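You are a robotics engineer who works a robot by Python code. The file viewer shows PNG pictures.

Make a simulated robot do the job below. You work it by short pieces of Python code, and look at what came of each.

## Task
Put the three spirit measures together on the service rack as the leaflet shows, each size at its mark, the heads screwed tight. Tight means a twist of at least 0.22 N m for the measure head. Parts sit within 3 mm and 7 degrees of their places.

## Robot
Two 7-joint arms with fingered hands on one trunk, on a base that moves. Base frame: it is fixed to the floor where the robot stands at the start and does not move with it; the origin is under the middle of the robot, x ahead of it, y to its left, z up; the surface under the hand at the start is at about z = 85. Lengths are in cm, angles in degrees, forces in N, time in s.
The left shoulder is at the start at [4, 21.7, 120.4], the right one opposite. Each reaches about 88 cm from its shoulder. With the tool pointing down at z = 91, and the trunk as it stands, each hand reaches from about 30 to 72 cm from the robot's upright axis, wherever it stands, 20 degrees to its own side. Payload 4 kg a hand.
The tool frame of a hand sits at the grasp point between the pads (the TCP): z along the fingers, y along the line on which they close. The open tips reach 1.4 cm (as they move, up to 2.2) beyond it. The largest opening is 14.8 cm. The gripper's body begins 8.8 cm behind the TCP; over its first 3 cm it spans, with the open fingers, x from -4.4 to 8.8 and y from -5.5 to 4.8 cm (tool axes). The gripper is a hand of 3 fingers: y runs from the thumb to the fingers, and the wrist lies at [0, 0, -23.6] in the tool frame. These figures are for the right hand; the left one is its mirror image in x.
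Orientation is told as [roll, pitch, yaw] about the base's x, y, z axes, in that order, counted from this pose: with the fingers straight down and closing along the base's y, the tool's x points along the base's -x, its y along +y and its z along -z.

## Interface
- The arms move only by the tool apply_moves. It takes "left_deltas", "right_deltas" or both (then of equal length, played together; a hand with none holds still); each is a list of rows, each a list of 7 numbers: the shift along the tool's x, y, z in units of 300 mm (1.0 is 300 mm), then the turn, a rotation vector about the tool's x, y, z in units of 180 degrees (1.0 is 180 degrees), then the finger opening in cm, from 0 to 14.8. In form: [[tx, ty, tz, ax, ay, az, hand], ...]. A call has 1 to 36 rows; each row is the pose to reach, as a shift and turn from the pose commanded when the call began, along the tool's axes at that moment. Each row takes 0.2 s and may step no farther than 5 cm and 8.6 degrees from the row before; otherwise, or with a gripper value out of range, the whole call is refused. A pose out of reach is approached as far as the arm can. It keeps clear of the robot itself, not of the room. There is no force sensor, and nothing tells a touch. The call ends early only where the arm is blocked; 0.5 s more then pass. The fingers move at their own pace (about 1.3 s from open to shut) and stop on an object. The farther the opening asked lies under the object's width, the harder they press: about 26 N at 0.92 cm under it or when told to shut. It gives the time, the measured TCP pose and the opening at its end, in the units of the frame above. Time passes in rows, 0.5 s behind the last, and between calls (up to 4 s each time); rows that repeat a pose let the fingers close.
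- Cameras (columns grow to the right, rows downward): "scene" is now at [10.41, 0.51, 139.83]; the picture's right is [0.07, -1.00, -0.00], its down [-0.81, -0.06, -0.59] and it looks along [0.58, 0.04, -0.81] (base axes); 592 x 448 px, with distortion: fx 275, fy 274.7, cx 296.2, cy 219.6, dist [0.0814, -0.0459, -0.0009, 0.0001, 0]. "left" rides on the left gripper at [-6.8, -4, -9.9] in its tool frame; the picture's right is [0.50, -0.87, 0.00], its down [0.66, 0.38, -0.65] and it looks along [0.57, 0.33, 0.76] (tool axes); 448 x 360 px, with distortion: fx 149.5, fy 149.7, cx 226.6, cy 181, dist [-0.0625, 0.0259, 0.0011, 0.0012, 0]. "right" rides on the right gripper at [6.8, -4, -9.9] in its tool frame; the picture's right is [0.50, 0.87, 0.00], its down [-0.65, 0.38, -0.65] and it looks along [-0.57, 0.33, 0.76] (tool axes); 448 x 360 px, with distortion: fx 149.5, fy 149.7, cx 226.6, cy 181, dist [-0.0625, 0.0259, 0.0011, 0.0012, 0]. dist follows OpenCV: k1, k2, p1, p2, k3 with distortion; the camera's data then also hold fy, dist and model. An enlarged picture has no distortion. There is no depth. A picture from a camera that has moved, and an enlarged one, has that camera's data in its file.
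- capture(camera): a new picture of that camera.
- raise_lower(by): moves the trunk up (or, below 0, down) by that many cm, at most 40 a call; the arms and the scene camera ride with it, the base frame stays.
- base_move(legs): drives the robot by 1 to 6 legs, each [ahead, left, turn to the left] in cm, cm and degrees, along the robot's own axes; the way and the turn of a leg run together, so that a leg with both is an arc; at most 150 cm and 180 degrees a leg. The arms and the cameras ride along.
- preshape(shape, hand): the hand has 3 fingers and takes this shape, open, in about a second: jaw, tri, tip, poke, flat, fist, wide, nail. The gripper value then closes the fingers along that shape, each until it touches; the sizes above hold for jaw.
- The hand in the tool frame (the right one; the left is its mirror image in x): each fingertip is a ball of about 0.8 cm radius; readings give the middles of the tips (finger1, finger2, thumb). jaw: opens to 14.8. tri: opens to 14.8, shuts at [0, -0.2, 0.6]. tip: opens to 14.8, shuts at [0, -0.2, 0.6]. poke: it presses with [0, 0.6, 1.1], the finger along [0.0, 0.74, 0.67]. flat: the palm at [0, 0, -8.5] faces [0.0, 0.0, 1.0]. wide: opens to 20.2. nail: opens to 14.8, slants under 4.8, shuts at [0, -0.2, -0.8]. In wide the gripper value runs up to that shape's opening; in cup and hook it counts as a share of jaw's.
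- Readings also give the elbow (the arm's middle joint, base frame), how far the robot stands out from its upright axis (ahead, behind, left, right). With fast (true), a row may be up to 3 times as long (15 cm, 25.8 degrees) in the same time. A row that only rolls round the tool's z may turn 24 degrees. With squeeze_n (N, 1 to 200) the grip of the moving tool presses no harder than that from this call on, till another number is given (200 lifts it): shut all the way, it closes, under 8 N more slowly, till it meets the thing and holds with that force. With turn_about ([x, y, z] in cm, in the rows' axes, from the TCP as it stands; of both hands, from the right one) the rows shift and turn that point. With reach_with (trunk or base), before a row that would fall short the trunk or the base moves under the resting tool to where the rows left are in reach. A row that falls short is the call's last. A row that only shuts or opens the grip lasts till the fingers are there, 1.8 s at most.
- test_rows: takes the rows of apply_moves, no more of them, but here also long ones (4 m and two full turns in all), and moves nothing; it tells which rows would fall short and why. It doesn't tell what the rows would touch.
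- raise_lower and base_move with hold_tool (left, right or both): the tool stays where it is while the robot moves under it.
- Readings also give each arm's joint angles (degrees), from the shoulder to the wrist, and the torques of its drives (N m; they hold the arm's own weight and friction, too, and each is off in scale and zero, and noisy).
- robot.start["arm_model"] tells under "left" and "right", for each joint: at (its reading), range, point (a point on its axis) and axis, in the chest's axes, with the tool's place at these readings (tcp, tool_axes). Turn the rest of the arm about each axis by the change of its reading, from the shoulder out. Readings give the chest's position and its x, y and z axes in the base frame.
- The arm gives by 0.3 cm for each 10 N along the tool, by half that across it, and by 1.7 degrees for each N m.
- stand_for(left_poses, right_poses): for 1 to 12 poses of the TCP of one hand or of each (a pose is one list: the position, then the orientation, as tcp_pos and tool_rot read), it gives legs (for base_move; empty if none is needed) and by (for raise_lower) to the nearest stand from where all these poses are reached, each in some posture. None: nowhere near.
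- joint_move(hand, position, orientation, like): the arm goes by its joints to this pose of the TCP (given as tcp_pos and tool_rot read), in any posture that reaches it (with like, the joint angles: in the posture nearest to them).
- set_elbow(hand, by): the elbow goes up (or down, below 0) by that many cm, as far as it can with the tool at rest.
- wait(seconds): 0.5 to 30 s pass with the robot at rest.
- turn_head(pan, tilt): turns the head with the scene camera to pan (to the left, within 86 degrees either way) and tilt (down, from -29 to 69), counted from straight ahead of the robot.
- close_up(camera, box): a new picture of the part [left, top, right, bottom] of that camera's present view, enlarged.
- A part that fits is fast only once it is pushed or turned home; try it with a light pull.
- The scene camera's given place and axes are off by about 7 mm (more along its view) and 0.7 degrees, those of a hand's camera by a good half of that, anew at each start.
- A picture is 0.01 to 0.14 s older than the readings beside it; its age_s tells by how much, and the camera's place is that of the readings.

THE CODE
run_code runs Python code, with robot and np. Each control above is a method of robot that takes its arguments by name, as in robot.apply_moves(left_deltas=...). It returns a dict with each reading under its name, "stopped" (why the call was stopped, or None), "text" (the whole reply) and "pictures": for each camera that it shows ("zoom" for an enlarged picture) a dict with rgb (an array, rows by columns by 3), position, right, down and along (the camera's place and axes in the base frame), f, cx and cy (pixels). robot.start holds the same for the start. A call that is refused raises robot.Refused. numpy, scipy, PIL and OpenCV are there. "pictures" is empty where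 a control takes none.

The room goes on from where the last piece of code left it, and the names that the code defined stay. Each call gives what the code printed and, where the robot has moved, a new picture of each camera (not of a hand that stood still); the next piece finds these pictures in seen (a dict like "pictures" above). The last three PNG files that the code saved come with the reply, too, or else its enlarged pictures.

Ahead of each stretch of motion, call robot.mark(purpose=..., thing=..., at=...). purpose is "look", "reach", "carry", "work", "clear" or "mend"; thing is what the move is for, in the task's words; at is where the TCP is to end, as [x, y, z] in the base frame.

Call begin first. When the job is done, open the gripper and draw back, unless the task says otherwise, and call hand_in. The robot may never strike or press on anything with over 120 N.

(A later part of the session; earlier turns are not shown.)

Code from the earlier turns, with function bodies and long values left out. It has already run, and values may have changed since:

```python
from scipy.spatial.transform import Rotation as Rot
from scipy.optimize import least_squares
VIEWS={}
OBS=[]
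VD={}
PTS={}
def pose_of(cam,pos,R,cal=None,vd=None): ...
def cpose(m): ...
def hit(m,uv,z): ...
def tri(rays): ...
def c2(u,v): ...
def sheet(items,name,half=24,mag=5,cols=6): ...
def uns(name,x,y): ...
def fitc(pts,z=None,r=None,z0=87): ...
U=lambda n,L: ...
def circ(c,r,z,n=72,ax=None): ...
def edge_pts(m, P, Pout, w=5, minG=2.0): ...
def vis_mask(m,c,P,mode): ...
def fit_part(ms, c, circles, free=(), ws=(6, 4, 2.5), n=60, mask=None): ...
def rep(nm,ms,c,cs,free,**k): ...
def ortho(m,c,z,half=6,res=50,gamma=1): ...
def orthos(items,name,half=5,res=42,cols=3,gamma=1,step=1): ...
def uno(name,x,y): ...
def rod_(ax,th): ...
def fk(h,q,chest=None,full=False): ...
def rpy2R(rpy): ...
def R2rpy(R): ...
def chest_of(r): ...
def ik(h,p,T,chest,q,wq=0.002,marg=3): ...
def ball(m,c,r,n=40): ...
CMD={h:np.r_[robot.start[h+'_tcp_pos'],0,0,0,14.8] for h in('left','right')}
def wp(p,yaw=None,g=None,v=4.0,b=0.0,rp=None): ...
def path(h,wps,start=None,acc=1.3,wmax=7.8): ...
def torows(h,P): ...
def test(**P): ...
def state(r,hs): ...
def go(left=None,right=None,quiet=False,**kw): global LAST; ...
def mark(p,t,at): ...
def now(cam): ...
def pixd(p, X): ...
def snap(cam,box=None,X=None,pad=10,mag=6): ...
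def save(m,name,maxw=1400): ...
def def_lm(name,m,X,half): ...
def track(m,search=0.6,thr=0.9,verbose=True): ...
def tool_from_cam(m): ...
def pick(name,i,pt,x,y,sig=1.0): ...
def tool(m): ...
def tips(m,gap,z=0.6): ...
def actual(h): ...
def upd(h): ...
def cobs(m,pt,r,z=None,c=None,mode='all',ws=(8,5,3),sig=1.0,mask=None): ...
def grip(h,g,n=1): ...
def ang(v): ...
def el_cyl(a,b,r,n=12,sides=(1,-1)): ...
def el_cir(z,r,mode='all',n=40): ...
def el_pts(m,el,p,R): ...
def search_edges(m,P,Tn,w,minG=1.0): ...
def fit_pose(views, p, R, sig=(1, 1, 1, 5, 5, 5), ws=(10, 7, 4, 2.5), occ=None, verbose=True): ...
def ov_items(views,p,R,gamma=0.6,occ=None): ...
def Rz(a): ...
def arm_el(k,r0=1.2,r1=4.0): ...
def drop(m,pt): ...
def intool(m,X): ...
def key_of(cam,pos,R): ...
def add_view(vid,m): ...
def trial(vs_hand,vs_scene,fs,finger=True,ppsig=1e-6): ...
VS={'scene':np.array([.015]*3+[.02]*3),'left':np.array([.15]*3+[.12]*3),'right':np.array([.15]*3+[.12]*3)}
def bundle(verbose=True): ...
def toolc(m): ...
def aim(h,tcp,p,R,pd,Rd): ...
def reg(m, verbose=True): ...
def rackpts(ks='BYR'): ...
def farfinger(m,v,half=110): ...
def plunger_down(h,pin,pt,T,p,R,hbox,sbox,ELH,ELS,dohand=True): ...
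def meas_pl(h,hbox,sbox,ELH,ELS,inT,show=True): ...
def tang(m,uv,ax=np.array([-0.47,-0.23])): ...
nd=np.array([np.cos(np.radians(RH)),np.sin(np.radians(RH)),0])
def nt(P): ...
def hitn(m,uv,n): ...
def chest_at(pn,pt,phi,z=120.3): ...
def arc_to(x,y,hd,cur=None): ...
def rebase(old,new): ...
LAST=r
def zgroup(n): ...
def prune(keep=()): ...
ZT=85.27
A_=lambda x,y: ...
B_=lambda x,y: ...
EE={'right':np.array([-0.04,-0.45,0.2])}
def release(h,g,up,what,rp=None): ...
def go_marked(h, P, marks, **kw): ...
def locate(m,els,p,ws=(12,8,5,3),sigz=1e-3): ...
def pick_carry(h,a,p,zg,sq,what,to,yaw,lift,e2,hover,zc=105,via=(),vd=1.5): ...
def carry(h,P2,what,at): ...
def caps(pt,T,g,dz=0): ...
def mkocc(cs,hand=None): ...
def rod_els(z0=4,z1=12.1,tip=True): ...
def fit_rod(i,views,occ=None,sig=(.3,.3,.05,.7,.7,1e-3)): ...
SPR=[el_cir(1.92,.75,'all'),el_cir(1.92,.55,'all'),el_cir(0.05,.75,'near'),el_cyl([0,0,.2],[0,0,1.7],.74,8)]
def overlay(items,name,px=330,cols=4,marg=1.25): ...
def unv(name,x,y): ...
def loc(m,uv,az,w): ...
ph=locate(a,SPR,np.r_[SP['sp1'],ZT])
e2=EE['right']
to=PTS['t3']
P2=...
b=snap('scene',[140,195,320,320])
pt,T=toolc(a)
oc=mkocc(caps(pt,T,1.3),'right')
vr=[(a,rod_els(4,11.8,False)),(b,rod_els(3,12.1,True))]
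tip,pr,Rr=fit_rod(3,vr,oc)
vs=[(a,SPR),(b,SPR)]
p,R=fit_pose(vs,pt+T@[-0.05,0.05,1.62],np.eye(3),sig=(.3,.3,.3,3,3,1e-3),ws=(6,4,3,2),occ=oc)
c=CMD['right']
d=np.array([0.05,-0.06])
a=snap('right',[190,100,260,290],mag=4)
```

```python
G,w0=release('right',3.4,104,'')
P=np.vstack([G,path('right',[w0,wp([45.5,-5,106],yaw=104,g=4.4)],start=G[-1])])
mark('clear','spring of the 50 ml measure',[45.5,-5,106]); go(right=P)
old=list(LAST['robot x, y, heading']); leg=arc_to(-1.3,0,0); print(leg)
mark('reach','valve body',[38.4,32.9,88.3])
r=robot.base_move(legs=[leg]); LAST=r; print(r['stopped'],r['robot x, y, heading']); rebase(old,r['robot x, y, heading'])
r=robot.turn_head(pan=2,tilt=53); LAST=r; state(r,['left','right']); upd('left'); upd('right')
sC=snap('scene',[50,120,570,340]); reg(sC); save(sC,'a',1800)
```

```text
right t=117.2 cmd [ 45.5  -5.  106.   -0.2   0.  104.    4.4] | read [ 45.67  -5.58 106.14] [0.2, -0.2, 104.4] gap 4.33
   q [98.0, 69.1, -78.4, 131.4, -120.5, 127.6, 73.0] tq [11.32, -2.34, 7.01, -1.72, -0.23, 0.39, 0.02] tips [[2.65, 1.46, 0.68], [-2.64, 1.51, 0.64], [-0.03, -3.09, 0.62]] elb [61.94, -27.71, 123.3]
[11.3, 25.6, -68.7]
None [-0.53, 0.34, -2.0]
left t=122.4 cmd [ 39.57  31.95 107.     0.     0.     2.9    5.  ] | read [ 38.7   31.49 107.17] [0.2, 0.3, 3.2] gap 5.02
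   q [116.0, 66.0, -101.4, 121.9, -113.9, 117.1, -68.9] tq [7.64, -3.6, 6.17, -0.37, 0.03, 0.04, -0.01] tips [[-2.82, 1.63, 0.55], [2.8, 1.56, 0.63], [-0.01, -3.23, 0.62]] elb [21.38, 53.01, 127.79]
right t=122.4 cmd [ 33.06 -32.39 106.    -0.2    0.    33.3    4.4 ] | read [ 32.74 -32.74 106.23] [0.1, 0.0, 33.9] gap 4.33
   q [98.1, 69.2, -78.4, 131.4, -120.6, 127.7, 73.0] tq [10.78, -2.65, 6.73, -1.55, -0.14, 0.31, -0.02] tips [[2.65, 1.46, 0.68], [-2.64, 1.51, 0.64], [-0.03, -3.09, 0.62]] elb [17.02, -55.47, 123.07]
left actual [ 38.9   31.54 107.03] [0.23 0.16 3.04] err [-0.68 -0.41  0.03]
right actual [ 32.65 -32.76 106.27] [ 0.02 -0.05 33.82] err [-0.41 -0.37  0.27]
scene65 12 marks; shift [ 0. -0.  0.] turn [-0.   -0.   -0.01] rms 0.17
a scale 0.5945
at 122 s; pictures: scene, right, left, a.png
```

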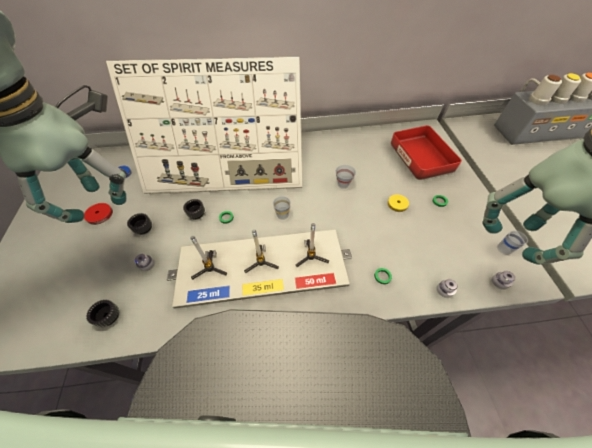

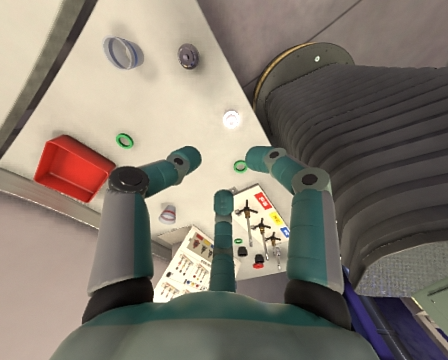

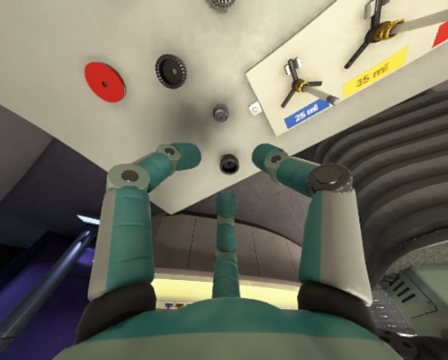

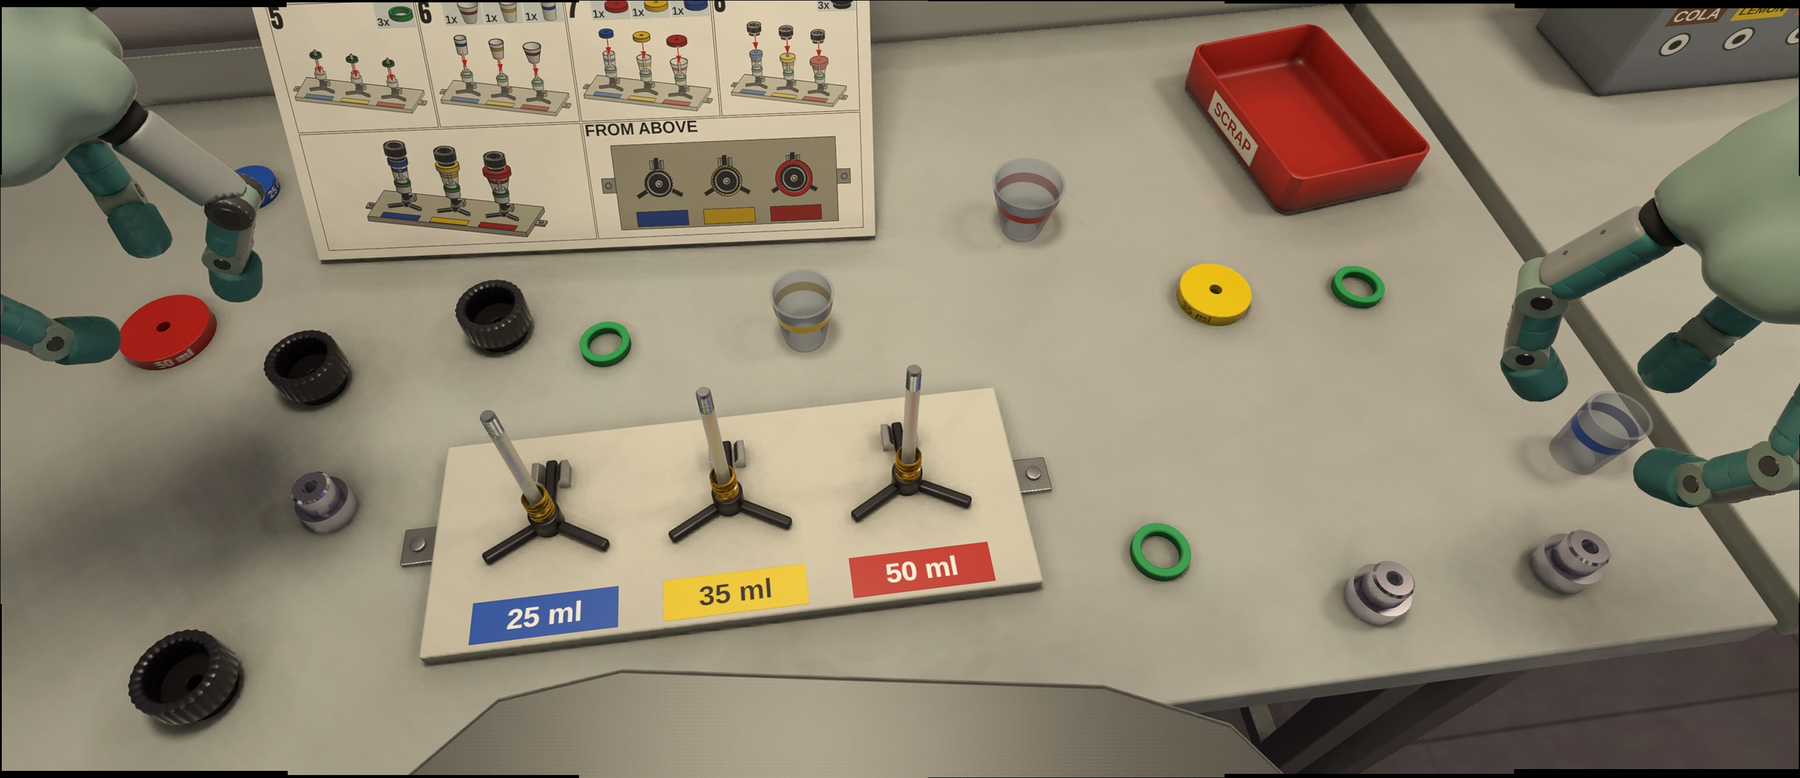

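```python
for h,dy in(('left',0),('right',0.1)):
    p,T=actual(h); CMD[h][:2]=p[:2]; CMD[h][5]=R2rpy(T)[2]-dy
print(CMD)
for k in('boL','boM','boR'): cobs(sC,k,0.45,ws=(4,2.5))
for k in('t1','t2','t3'): cobs(sC,k,0.3,z=98.85,ws=(4,2.5))
t=PTS['boL']; e=np.array([0,0,0.1])
P=path('left',[wp(np.r_[t[:2],98]-e,yaw=5,rp=(-0.1,-0.1),b=3),wp(np.r_[t[:2],ZT+6]-e,v=2)])
mark('reach','valve body',[t[0],t[1],ZT+1.65]); go(left=P)
a=snap('left',[150,80,448,220]); b=snap('scene',[100,215,350,320]); reg(a); reg(b)
pt,T=toolc(a); print('tool',pt,R2rpy(T),'true-cmd',pt-CMD['left'][:3])
items=[]
c_,cs=rep('boL',[a,b],t,[[1.0,88.43,'all'],[0.45,88.43,'all'],[1.6,85.3,'near'],[1.6,86.75,'near'],[1.1,88.3,'near']],[(0,0),(0,1),(1,0),(1,1),(2,1),(3,0),(3,1),(4,1)],ws=(7,5,3,2))
overlay(items,'a',px=600,cols=2)
```

```text
{'left': array([ 38.9 ,  31.54, 107.  ,   0.  ,   0.  ,   3.04,   5.  ]), 'right': array([ 32.65, -32.76, 106.  ,  -0.2 ,   0.  ,  33.72,   4.4 ])}
scene65 boL shift [-0.01 -0.  ] (0.21, 50)
scene65 boM shift [-0.  0.] (0.05, 60)
scene65 boR shift [0.01 0.  ] (0.11, 60)
scene65 t1 shift [-0.01  0.02] (0.15, 52)
scene65 t2 shift [-0.05  0.06] (0.11, 55)
scene65 t3 shift [-0.1  -0.05] (0.12, 51)
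left t=124.4 cmd [38.3  32.91 91.17 -0.1  -0.1   5.    5.  ] | read [38.14 32.96 91.39] [0.3, 0.0, 4.9] gap 5.02
   q [93.6, 69.5, -105.7, 124.7, -124.9, 95.0, -56.3] tq [7.13, -0.59, 5.9, 0.91, -0.12, -0.06, 0.04] tips [[-2.82, 1.63, 0.55], [2.8, 1.56, 0.63], [-0.01, -3.23, 0.62]] elb [20.57, 54.11, 120.51]
left66 3 marks; shift [0.04 0.13 0.07] turn [ 0.06 -0.    0.07] rms 0.55
scene67 12 marks; shift [0. 0. 0.] turn [ 0.   -0.01  0.  ] rms 0.12
tool [38.29 32.98 91.4 ] [0.36 0.06 5.01] true-cmd [-0.01  0.07  0.23]
boL [38.28 32.97] [(1.0, 88.45), (0.46, 88.45), (1.6, 85.18), (1.6, 86.85), (1.1, 88.2)] (0.31, 300)
at 124 s; pictures: scene, left, a.png
```

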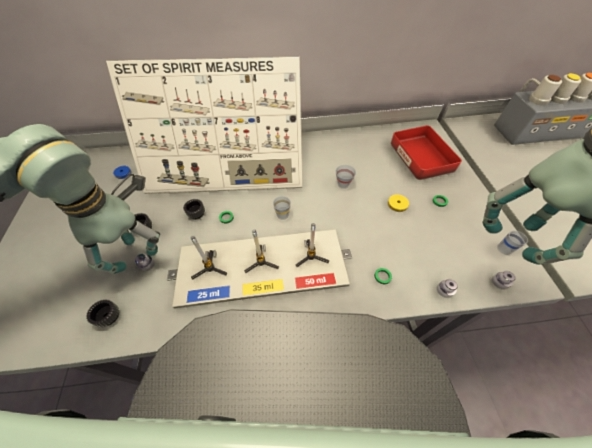

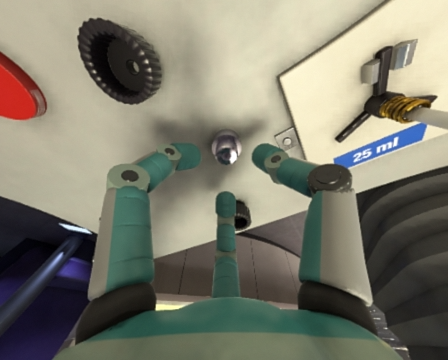

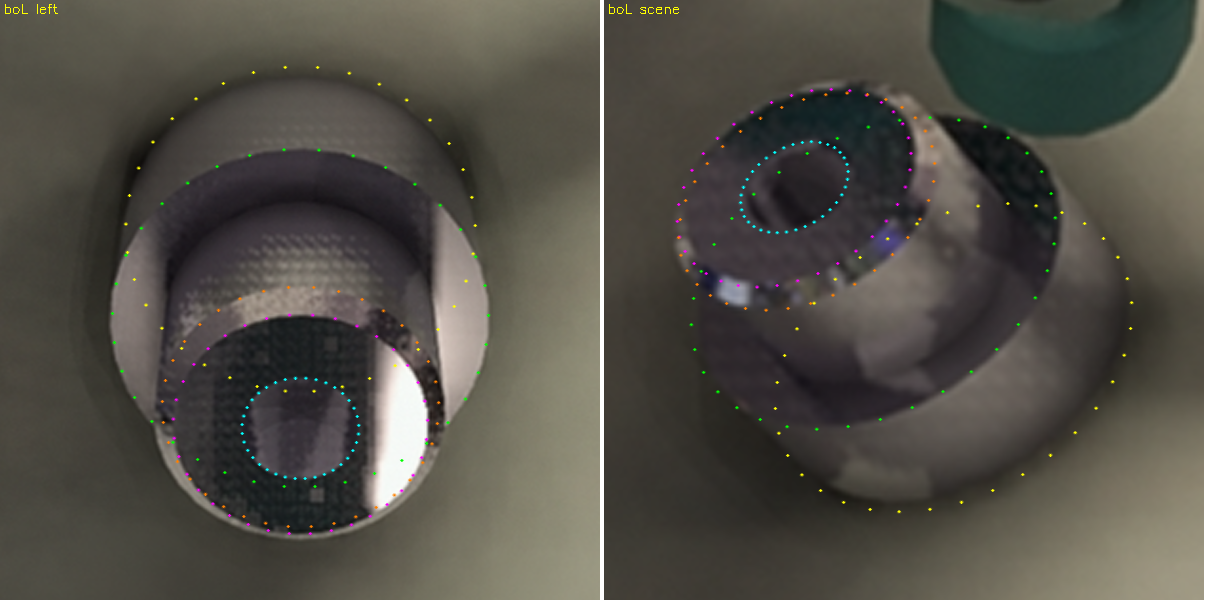

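```python
BOD=[el_cir(3.15,1.0,'all'),el_cir(3.15,.455,'all',30),el_cir(1.55,1.6,'near',60),el_cir(0.03,1.6,'near',60),el_cyl([0,0,1.7],[0,0,2.9],1.1,8),el_cir(3.05,1.1,'far')]
ph=locate(a,BOD,np.r_[c_,ZT+0.03],ws=(5,3,2))
EE['left']=np.array([0.0,0.1,0.25]); PTS['t1'][2]=PTS['t2'][2]=PTS['t3'][2]=98.85
P2=pick_carry('left',a,ph,ZT+1.7,12,'body',PTS['t1'],5,17.5,EE['left'],101.25,zc=104.3)
g=LAST['left_finger_gap']
def over_rod(h,i,els,inT,g,hbox,sbox,H,dz=0,ws=(8,6,4,3,2),sig=(.3,.3,.3,3,3,1e-3),rodz=(3,5),px=560,marg=1.6):
    global a,b,pt,T,oc,vs,tip,vr
    a=snap(h,hbox); b=snap('scene',sbox); reg(a); reg(b)
    pt,T=toolc(a); oc=mkocc(caps(pt,T,g,dz),h)
    vr=[(a,rod_els(rodz[1],11.8,False)),(b,rod_els(rodz[1],12.1,True))]
    vs=[(a,els),(b,els)]; p,R=fit_pose(vs,pt+T@inT[0],T@inT[1] if inT[1] is not None else np.eye(3),sig=sig,ws=ws,occ=oc)
    def oc2(m,P):
        o,_=cpose(m); L=np.linalg.norm(P-o,axis=1); d=(P-o)/L[:,None]; res=oc(m,P)
        for z,r in H:
            s=((p+R[:,2]*z-o)@R[:,2])/(d@R[:,2]); res|=(np.linalg.norm(o+d*s[:,None]-(p+R[:,2]*z),axis=1)<r+0.08)&(s<L)
        return res
    tip,pr,Rr=fit_rod(i,vr,oc2)
    print('tip',tip,'map',PTS[f't{i}']); print('bottom off',p-tip,'in tool',T.T@(p-pt),'true-cmd',pt-CMD[h][:3],R2rpy(T)-CMD[h][3:6])
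    it=ov_items(vs,p,R,0.7,oc); ir=ov_items([(m,e[1:]) for m,e in vr],pr,Rr,0.7,oc2)
    overlay([(x[0],x[1],x[2]+y[2],x[3]) for x,y in zip(it,ir)],'a',px=px,cols=2,marg=marg)
    return p,R
BH=[(0,1.6),(1.55,1.6),(3.1,1.1)]
if 2.7<g<3.3:
    carry('left',P2,'valve body of the 25 ml measure',[*PTS['t1'][:2],91.6])
    p,R=over_rod('left',1,BOD,(np.array([0,0,1.7]),None),g,[170,30,400,220],[160,200,350,310],BH)
```

```text
fit [38.27 32.97 85.3 ] rpy [-0.  0.  0.] sd [0. 0. 0. 0. 0. 0.] med 0.28 n 97
left t=127.5 cmd [38.29 32.9  86.74 -0.1  -0.1   5.    0.  ] | read [38.07 33.03 86.92] [0.3, 0.0, 4.9] gap 2.87
   q [87.2, 68.5, -106.8, 122.8, -128.1, 88.7, -53.2] tq [7.28, 0.38, 6.0, 1.22, 0.0, 0.01, -0.02] tips [[-1.89, 1.11, 0.51], [1.73, 1.02, 0.5], [0.05, -2.11, 0.51]] elb [21.21, 54.0, 118.76]
left t=131.5 cmd [ 36.75  18.41 101.    -0.1   -0.1    5.     0.  ] | read [ 36.6   18.3  101.13] [0.2, 0.1, 4.9] gap 2.87
   q [102.0, 47.9, -95.2, 132.2, -115.2, 106.0, -33.1] tq [9.33, -0.79, 5.83, 0.0, -0.04, 0.02, -0.08] tips [[-1.85, 1.02, 0.52], [1.73, 1.02, 0.5], [0.05, -2.11, 0.51]] elb [30.91, 45.75, 125.75]
left68 7 marks; shift [0.06 0.14 0.  ] turn [ 0.02 -0.02 -0.01] rms 0.26
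scene69 12 marks; shift [ 0. -0.  0.] turn [-0. -0. -0.] rms 0.22
fit [36.67 18.37 99.47] rpy [1.03 0.46 0.  ] sd [0.01 0.01 0.01 0.28 0.21 0.  ] med 0.33 n 194
fit [36.77 18.53 86.41] rpy [-0.03 -0.05  0.  ] sd [0.06 0.04 0.05 0.27 0.41 0.  ] med 0.26 n 45
tip [36.76 18.54 98.81] map [36.75 18.51 98.85]
bottom off [-0.08 -0.17  0.66] in tool [0.01 0.1  1.63] true-cmd [-0.05 -0.14  0.11] [ 0.26  0.29 -0.12]
at 132 s; pictures: scene, left, a.png
```

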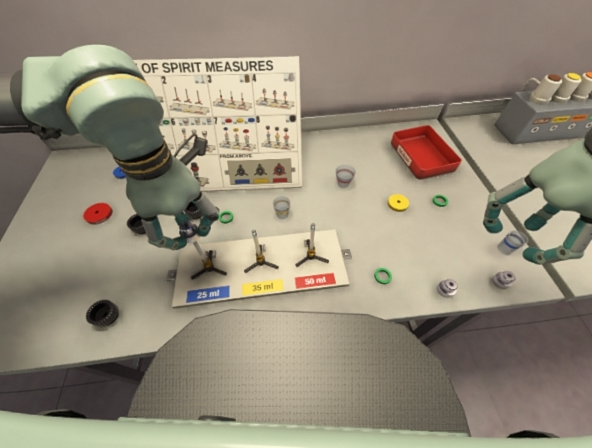

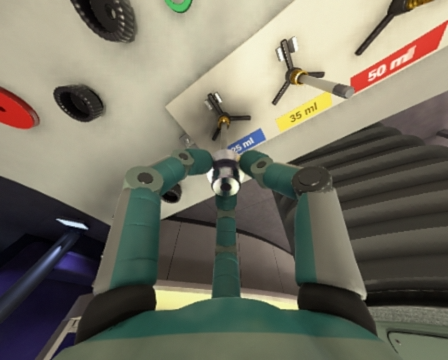

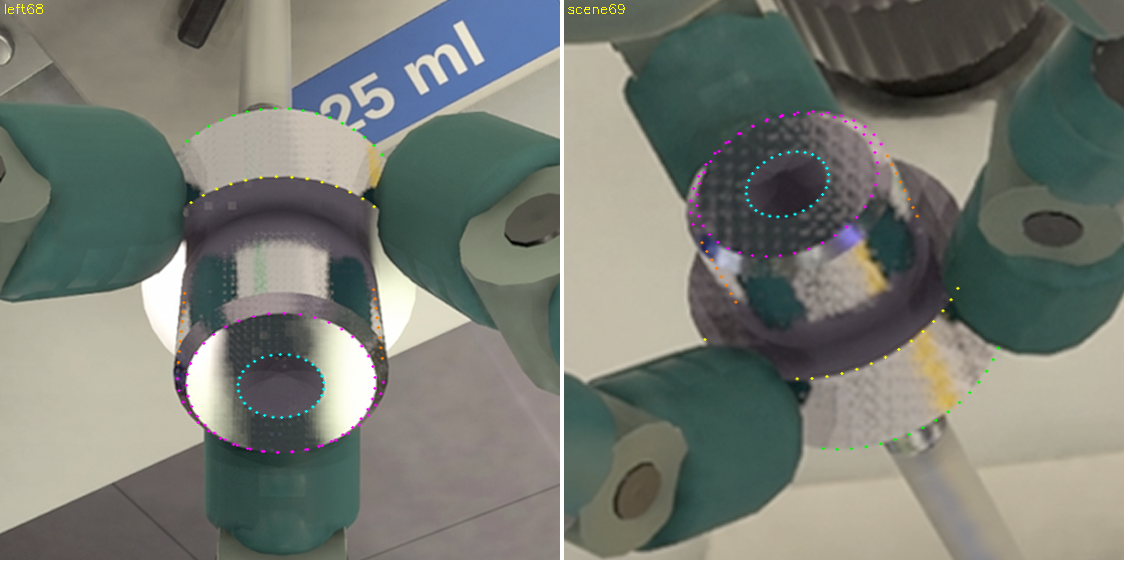

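```python
def nudge(h,p,R,tip,gap,gain=1.0,tilt=True,v=0.35):
    ax=R[:,2]; rv=np.cross(ax,[0,0,1.]); dR=Rot.from_rotvec(rv*(1 if tilt else 0)).as_matrix()
    pd=np.r_[p[:2]+(tip[:2]-p[:2])*gain,tip[2]+gap]; pos,e=aim(h,pt,p,R,pd,dR@R)
    dz=CMD[h][2]-pos[2]
    go(**{h:path(h,[wp(pos+[0,0,0.45*dz],yaw=e[2],rp=e[:2],v=v,b=0.1),wp(pos,v=v)])})
inT=(T.T@(p-pt),T.T@R)
nudge('left',p,R,tip,0.25,gain=0.8)
p,R=over_rod('left',1,BOD,inT,g,[170,30,400,220],[160,200,350,310],BH,ws=(6,4,3,2))
```

```text
left t=132.3 cmd [ 36.8   18.57 100.59  -1.17  -0.47   5.01   0.  ] | read [ 36.58  18.47 100.72] [-0.9, -0.2, 4.9] gap 2.87
   q [101.2, 49.2, -95.1, 132.7, -115.8, 104.8, -33.2] tq [9.03, -0.62, 5.62, 0.24, -0.14, -0.08, 0.0] tips [[-1.85, 1.02, 0.52], [1.73, 1.02, 0.5], [0.05, -2.11, 0.51]] elb [30.84, 46.14, 125.56]
left70 7 marks; shift [-0.03 -0.01  0.01] turn [-0.1   0.02 -0.03] rms 1.05
scene71 12 marks; shift [ 0.  0. -0.] turn [ 0. -0. -0.] rms 0.21
fit [36.71 18.61 99.08] rpy [0.07 0.14 0.01] sd [0.01 0.01 0.01 0.27 0.21 0.  ] med 0.31 n 197
fit [36.75 18.53 86.41] rpy [-0.01 -0.04  0.  ] sd [0.06 0.04 0.05 0.27 0.42 0.  ] med 0.23 n 44
tip [36.74 18.53 98.81] map [36.75 18.51 98.85]
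bottom off [-0.03  0.08  0.27] in tool [-0.    0.09  1.61] true-cmd [-0.09 -0.03  0.1 ] [ 0.31  0.29 -0.11]
at 132 s; pictures: scene, left, a.png
```

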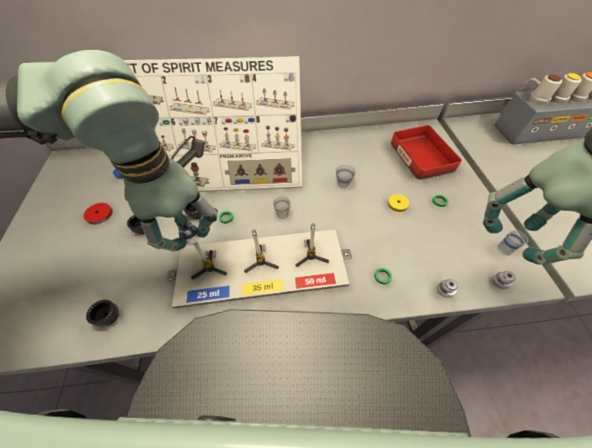

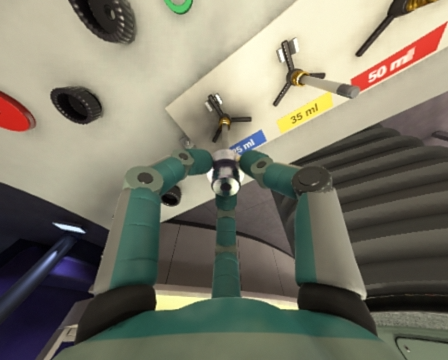

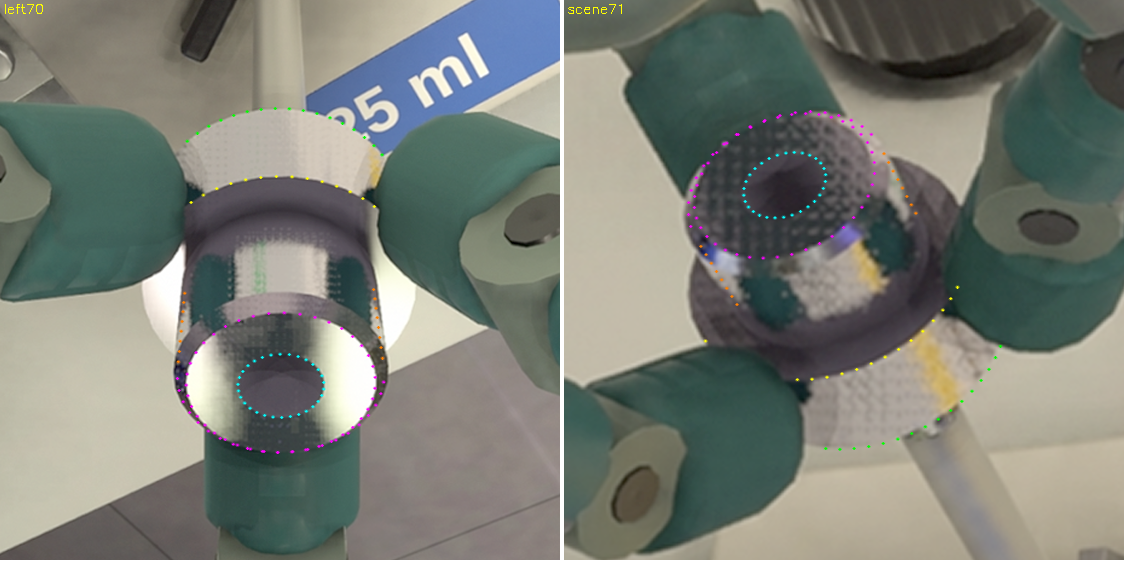

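```python
def reg(m,verbose=True):
    track(m,verbose=False,thr=0.93); vid=m['vid']; V=VIEWS[vid]; vs_=V.get('sig',VS[V['cam']]); dropped=[]
    while True:
        obs=[o for o in OBS if o[0]==vid and o[1] in PTS]
        if not obs: print('no landmarks',vid); return
        X=np.array([PTS[o[1]] for o in obs]); xy=np.array([o[2:4] for o in obs]); sg=np.array([o[4] for o in obs])
        def res(x):
            o,R=pose_of(V['cam'],V['pos'],V['R'],vd=x); q=(X-o)@R; return np.r_[((q[:,:2]/q[:,2:]-xy)/sg[:,None]).ravel(),x/vs_]
        s=least_squares(res,VD.get(vid,np.zeros(6)),loss='soft_l1',f_scale=1); VD[vid]=s.x
        r=np.linalg.norm(s.fun[:-6].reshape(-1,2),axis=1)
        if r.max()>1.8 and len(obs)>3: dropped.append(obs[int(np.argmax(r))][1]); drop(m,dropped[-1])
        else: break
    if verbose: print(vid,len(obs),'marks; shift',V['R']@s.x[:3],'turn',V['R']@s.x[3:],'rms',np.sqrt((s.fun[:-6]**2).mean()).round(2),dropped)
p,R=over_rod('left',1,BOD,inT,g,[170,30,400,220],[160,200,350,310],BH,ws=(6,4,3,2))
def thread(h,p,tip,depth=1.2,gain=0.8):
    c=CMD[h]; d=(tip[:2]-p[:2])*gain; gap=p[2]-tip[2]
    return [wp(c[:3]+[*d,-0.4*gap],v=0.3,b=0.05),wp(c[:3]+[*d,-gap-depth],v=0.45,b=0.3)]
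off=np.hypot(*(p-tip)[:2])
if off<0.13:
    go(left=path('left',thread('left',p,tip)))
    p,R=over_rod('left',1,BOD,inT,g,[170,30,400,220],[160,200,350,310],BH,ws=(8,6,4,3,2))
```

```text
left70 6 marks; shift [-0.02 -0.02  0.04] turn [-0.06  0.01 -0.04] rms 0.22 ['labR0']
scene71 12 marks; shift [ 0.  0. -0.] turn [ 0. -0. -0.] rms 0.2 []
fit [36.71 18.61 99.09] rpy [ 0.   -0.01  0.  ] sd [0.01 0.01 0.01 0.29 0.23 0.  ] med 0.27 n 185
fit [36.76 18.53 86.41] rpy [ 0.01 -0.1  -0.  ] sd [0.06 0.04 0.05 0.28 0.42 0.  ] med 0.18 n 43
tip [36.74 18.53 98.81] map [36.75 18.51 98.85]
bottom off [-0.03  0.08  0.27] in tool [0.01 0.1  1.64] true-cmd [-0.08 -0.03  0.13] [ 0.34  0.28 -0.12]
left t=133.6 cmd [36.82 18.5  99.12 -1.17 -0.47  5.01  0.  ] | read [36.63 18.45 99.14] [-0.8, -0.2, 5.0] gap 2.87
   q [99.3, 49.1, -96.1, 132.9, -117.7, 103.5, -32.3] tq [9.03, -0.54, 5.62, 0.43, -0.13, -0.07, -0.05] tips [[-1.85, 1.02, 0.52], [1.73, 1.02, 0.5], [0.05, -2.11, 0.51]] elb [30.93, 46.39, 124.42]
left74 6 marks; shift [ 0.15  0.06 -0.12] turn [ 0.02 -0.04  0.02] rms 0.2 []
scene75 12 marks; shift [ 0. -0.  0.] turn [ 0. -0. -0.] rms 0.2 []
fit [36.77 18.59 97.57] rpy [0.19 0.05 0.06] sd [0.01 0.01 0.01 0.25 0.22 0.  ] med 0.32 n 205
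fit [36.76 18.52 86.41] rpy [-0.13 -0.06  0.  ] sd [0.07 0.05 0.05 0.43 0.56 0.  ] med 0.27 n 30
tip [36.75 18.54 98.81] map [36.75 18.51 98.85]
bottom off [ 0.02  0.05 -1.24] in tool [-0.    0.1   1.61] true-cmd [-0.05  0.02  0.07] [ 0.3   0.25 -0.06]
at 134 s; pictures: scene, left, a.png
```

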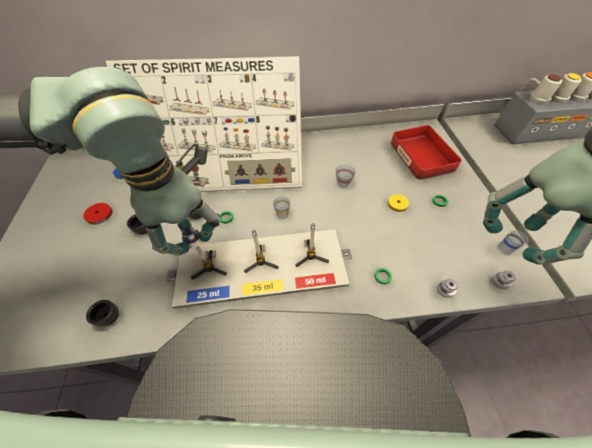

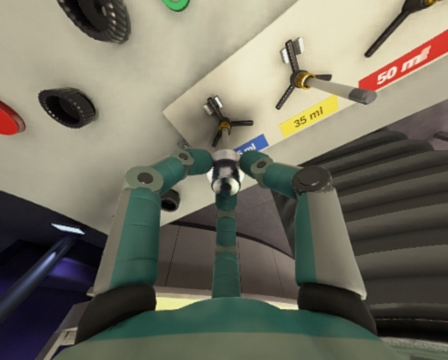

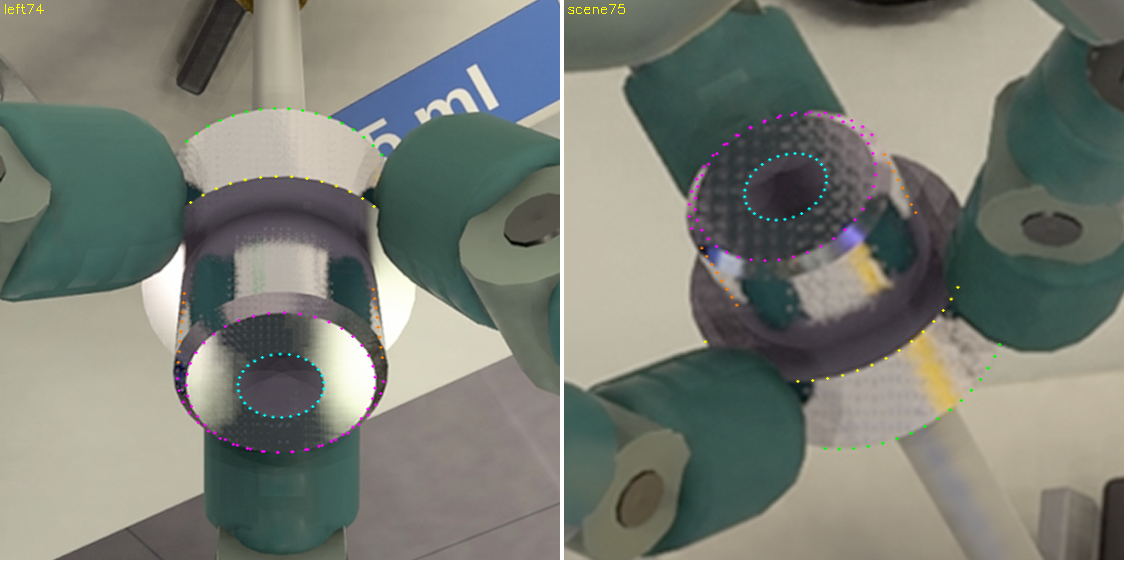

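```python
c=CMD['left']; dz=89.95-p[2]
go(left=path('left',[wp(c[:3]+[-0.01,-0.08,dz+1],v=1.8,b=0.3),wp(c[:3]+[-0.01,-0.08,dz],v=0.7)]))
def held(h,els,inT,g,hbox,sbox,dz=0,ws=(8,6,4,3,2),marg=1.8):
    global a,b,pt,T,oc,vs
    a=snap(h,hbox); b=snap('scene',sbox); reg(a); reg(b); pt,T=toolc(a); oc=mkocc(caps(pt,T,g,dz),h); vs=[(a,els),(b,els)]
    p,R=fit_pose(vs,pt+T@inT[0],T@inT[1] if inT[1] is not None else np.eye(3),sig=(.3,.3,.3,3,3,1e-3),ws=ws,occ=oc)
    print('in tool',T.T@(p-pt),'true-cmd',pt-CMD[h][:3]); overlay(ov_items(vs,p,R,0.7,oc),'a',px=560,cols=2,marg=marg); return p,R
p,R=held('left',BOD,inT,g,[170,30,400,220],[160,200,350,310],marg=2.6)
```

```text
left t=135.4 cmd [36.81 18.42 91.5  -1.17 -0.47  5.01  0.  ] | read [36.68 18.53 91.76] [-0.9, -0.3, 4.9] gap 2.88
   q [89.7, 48.8, -100.9, 132.3, -127.7, 97.2, -28.7] tq [8.83, -0.08, 5.06, 0.92, -0.1, 0.23, 0.03] tips [[-1.76, 1.12, 0.48], [1.73, 1.02, 0.5], [0.05, -2.11, 0.51]] elb [31.27, 46.13, 120.13]
left76 3 marks; shift [-0.01  0.12  0.01] turn [-0.01  0.   -0.04] rms 0.22 []
scene77 11 marks; shift [ 0. -0. -0.] turn [-0. -0. -0.] rms 0.18 []
fit [36.78 18.64 90.08] rpy [-0.12 -0.18  0.04] sd [0.01 0.01 0.01 0.26 0.23 0.  ] med 0.34 n 169
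in tool [-0.    0.1   1.62] true-cmd [-0.03  0.15  0.21]
at 135 s; pictures: scene, left, a.png
```

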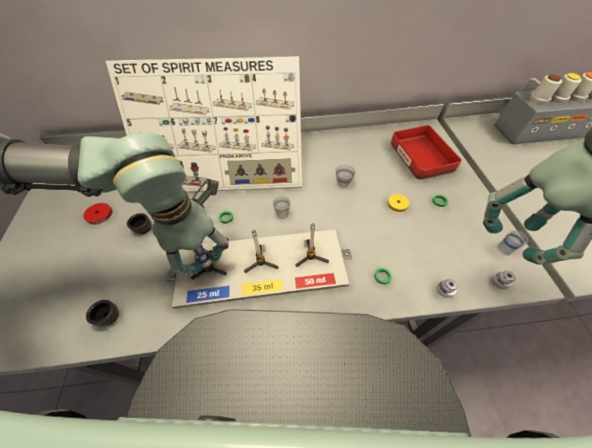

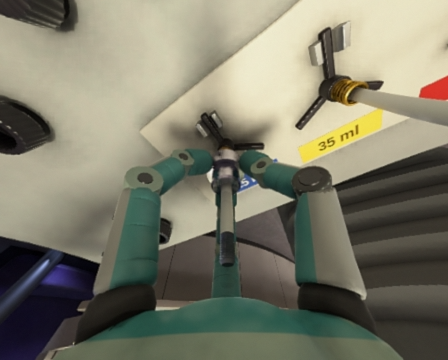

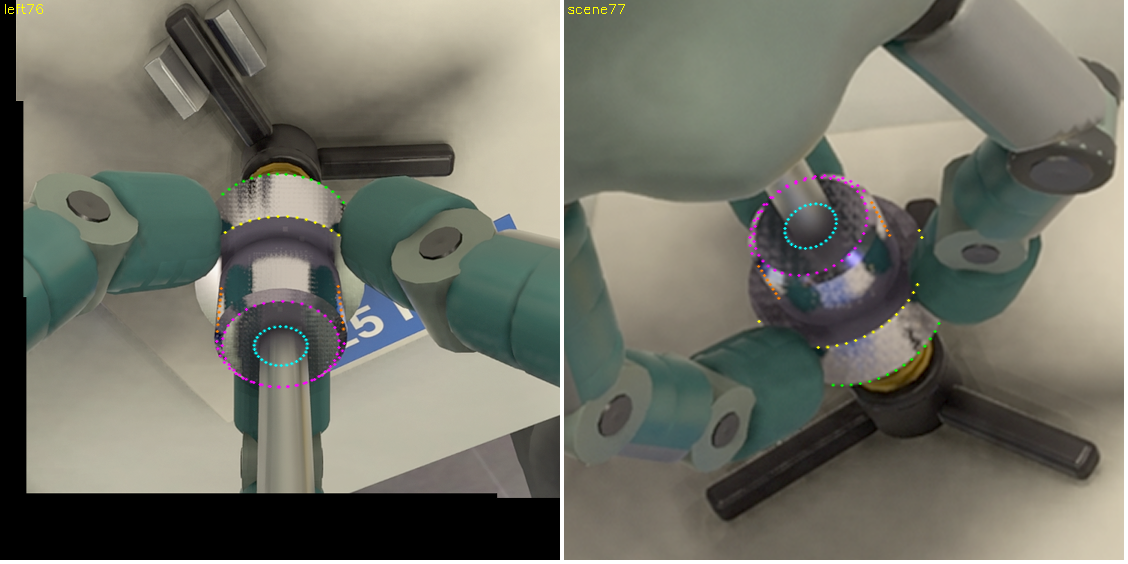

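```python
G,w0=release('left',5.0,104,'',rp=(-0.3,-0.25))
P=np.vstack([G,path('left',[w0,wp([47,28,104],yaw=-5)],start=G[-1])])
mark('clear','valve body of the 25 ml measure',[47,28,104]); go(left=P)
t=PTS['boM']; e=np.array([0,0,0.3])
P=path('right',[wp(np.r_[t[:2],98]-e,yaw=35,g=5,rp=(-0.2,0.05),b=3),wp(np.r_[t[:2],ZT+6]-e,v=2)]); print(test(right=P))
mark('reach','valve body',[t[0],t[1],ZT+1.7]); go(right=P)
a=snap('right',[170,100,280,210]); b=snap('scene',[170,215,480,320]); reg(b)
ph=locate(a,BOD,np.r_[t[:2],ZT+0.03]); pt,T=toolc(a); print('tool',pt,R2rpy(T),'true-cmd',pt-CMD['right'][:3],'rel',ph-pt)
p1,R1=fit_pose([(b,BOD)],np.r_[PTS['t1'][:2],89.9],np.eye(3),sig=(.05,.05,.5,.5,.5,1e-3),ws=(6,4,3,2))
overlay(ov_items([(a,BOD)],ph,np.eye(3),1)+ov_items([(b,BOD)],p1,R1,1),'a',px=450,cols=2,marg=1.8)
```

```text
left t=139.4 cmd [ 47.    28.   104.    -0.3   -0.25  -5.     5.  ] | read [ 47.01  28.13 104.22] [-0.2, 0.3, -4.9] gap 5.09
   q [108.9, 54.3, -102.4, 106.8, -113.6, 109.0, -76.7] tq [10.16, -2.65, 6.57, -0.09, -0.01, 0.04, 0.0] tips [[-2.82, 1.62, 0.45], [2.76, 1.62, 0.7], [-0.04, -3.32, 0.62]] elb [27.55, 48.59, 127.43]
every row is in reach
right fingertips at the last pose, as now bent (base frame): [[29.4, -30.8, 90.6], [33.6, -27.8, 90.6], [34.1, -33.0, 90.6]]
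right t=141.4 cmd [ 32.34 -30.56  90.97  -0.2    0.05  35.     5.  ] | read [ 32.14 -30.57  91.26] [-0.1, -0.1, 35.2] gap 4.82
   q [74.5, 67.3, -84.0, 136.2, -134.6, 107.3, 87.6] tq [10.5, 1.1, 6.53, 0.54, -0.23, 0.22, 0.03] tips [[2.76, 1.68, 0.56], [-2.8, 1.69, 0.55], [-0.03, -3.2, 0.64]] elb [17.88, -54.63, 116.17]
scene79 12 marks; shift [-0. -0.  0.] turn [ 0.   -0.   -0.01] rms 0.27 []
fit [ 32.34 -30.59  85.3 ] rpy [ 0.  0. -0.] sd [0. 0. 0. 0. 0. 0.] med 0.26 n 116
tool [ 31.97 -30.48  91.33] [-0.14 -0.17 35.16] true-cmd [-0.38  0.08  0.36] rel [ 0.37 -0.12 -6.03]
fit [36.73 18.55 90.2 ] rpy [-0.14 -0.07  0.  ] sd [0.04 0.03 0.08 0.35 0.36 0.  ] med 0.28 n 99
at 141 s; pictures: scene, right, left, a.png
```

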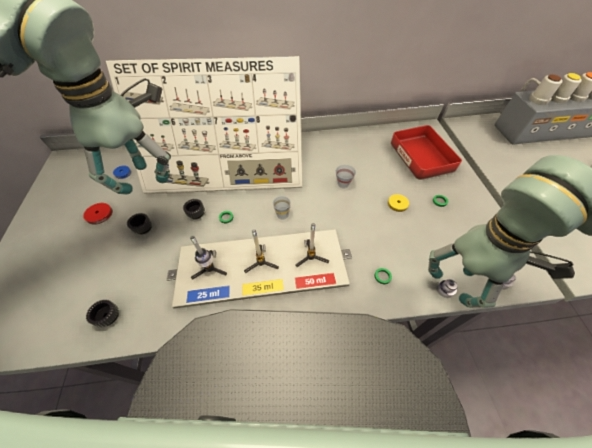

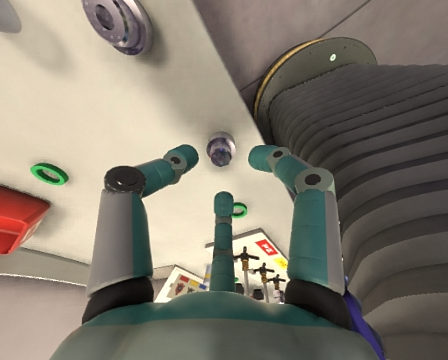

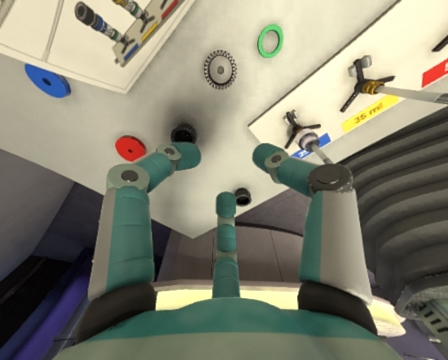

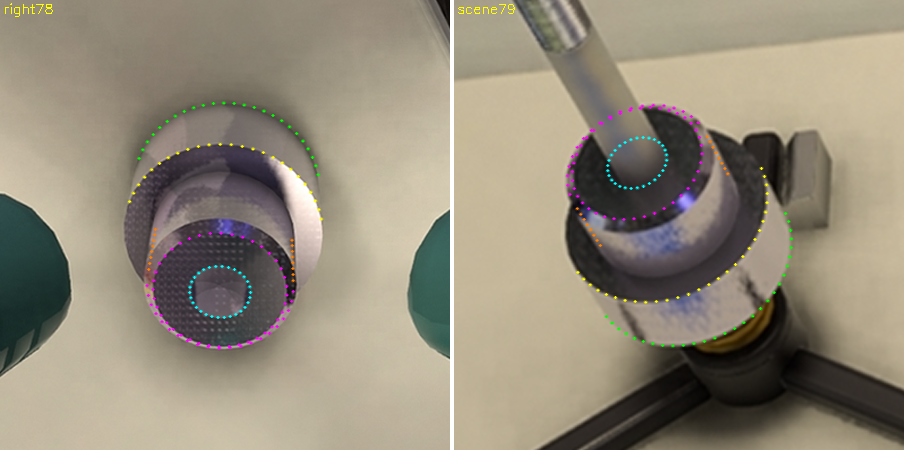

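```python
EE['right']=np.array([-0.05,-0.15,0.33])
P2=pick_carry('right',a,ph,ZT+1.7,12,'body',PTS['t2'],102,17.5,EE['right'],101.25,zc=104.5)
g=LAST['right_finger_gap']; HB=[170,30,400,220]; SB=[160,200,350,310]
if 2.7<g<3.3:
    carry('right',P2,'valve body of the 35 ml measure',[*PTS['t2'][:2],91.8])
    p,R=over_rod('right',2,BOD,(np.array([0,0,1.65]),None),g,HB,SB,BH,ws=(12,8,6,4,3,2))
```

```text
right t=144.2 cmd [ 32.71 -30.67  86.61  -0.2    0.05  35.     0.  ] | read [ 32.76 -30.92  86.79] [-0.1, -0.1, 35.2] gap 2.69
   q [68.3, 66.1, -85.9, 132.4, -138.9, 101.5, 88.5] tq [10.69, 2.42, 6.76, 1.42, -0.16, 0.31, 0.0] tips [[2.02, 1.08, 0.43], [-1.83, 0.99, 0.48], [0.01, -1.82, 0.46]] elb [18.11, -54.37, 114.21]
at 144 s; pictures: scene, right
```

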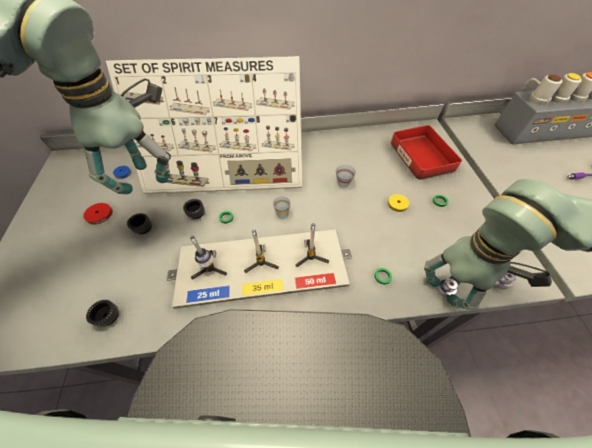

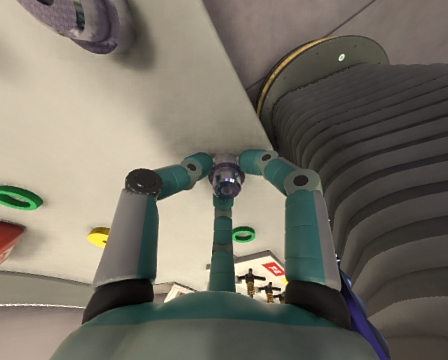

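```python
carry('right',P2,'valve body of the 35 ml measure',[*PTS['t2'][:2],91.8])
p,R=over_rod('right',2,BOD,(np.array([0.15,0.15,1.55]),None),g,HB,SB,BH,ws=(14,10,6,4,3,2))
```

```text
right t=149.4 cmd [ 38.24   7.72 100.92  -0.2    0.05 102.     0.  ] | read [ 38.18   7.92 101.43] [0.0, 0.0, 101.9] gap 2.66
   q [95.9, 0.4, -87.8, 101.3, -120.0, 110.7, 51.3] tq [17.87, 0.01, 8.23, -0.54, -0.09, 0.33, -0.07] tips [[1.93, 1.22, 0.49], [-1.91, 1.12, 0.55], [-0.03, -1.86, 0.52]] elb [39.03, -20.08, 124.6]
right80 7 marks; shift [-0.03  0.04 -0.05] turn [-0.03  0.   -0.03] rms 0.19 ['labY0']
scene81 12 marks; shift [ 0. -0.  0.] turn [ 0. -0. -0.] rms 0.2 []
fit [37.92  7.85 99.98] rpy [ 1.27 -0.74 -0.01] sd [0.01 0.02 0.01 0.29 0.3  0.  ] med 0.37 n 188
fit [38.17  7.61 86.41] rpy [-0.16 -0.2   0.  ] sd [0.04 0.04 0.05 0.27 0.29 0.  ] med 0.41 n 59
tip [38.12  7.64 98.81] map [38.19  7.57 98.85]
bottom off [-0.2   0.21  1.17] in tool [0.09 0.23 1.4 ] true-cmd [-0.11  0.26  0.46] [ 0.08 -0.13  0.02]
at 149 s; pictures: scene, right, a.png
```

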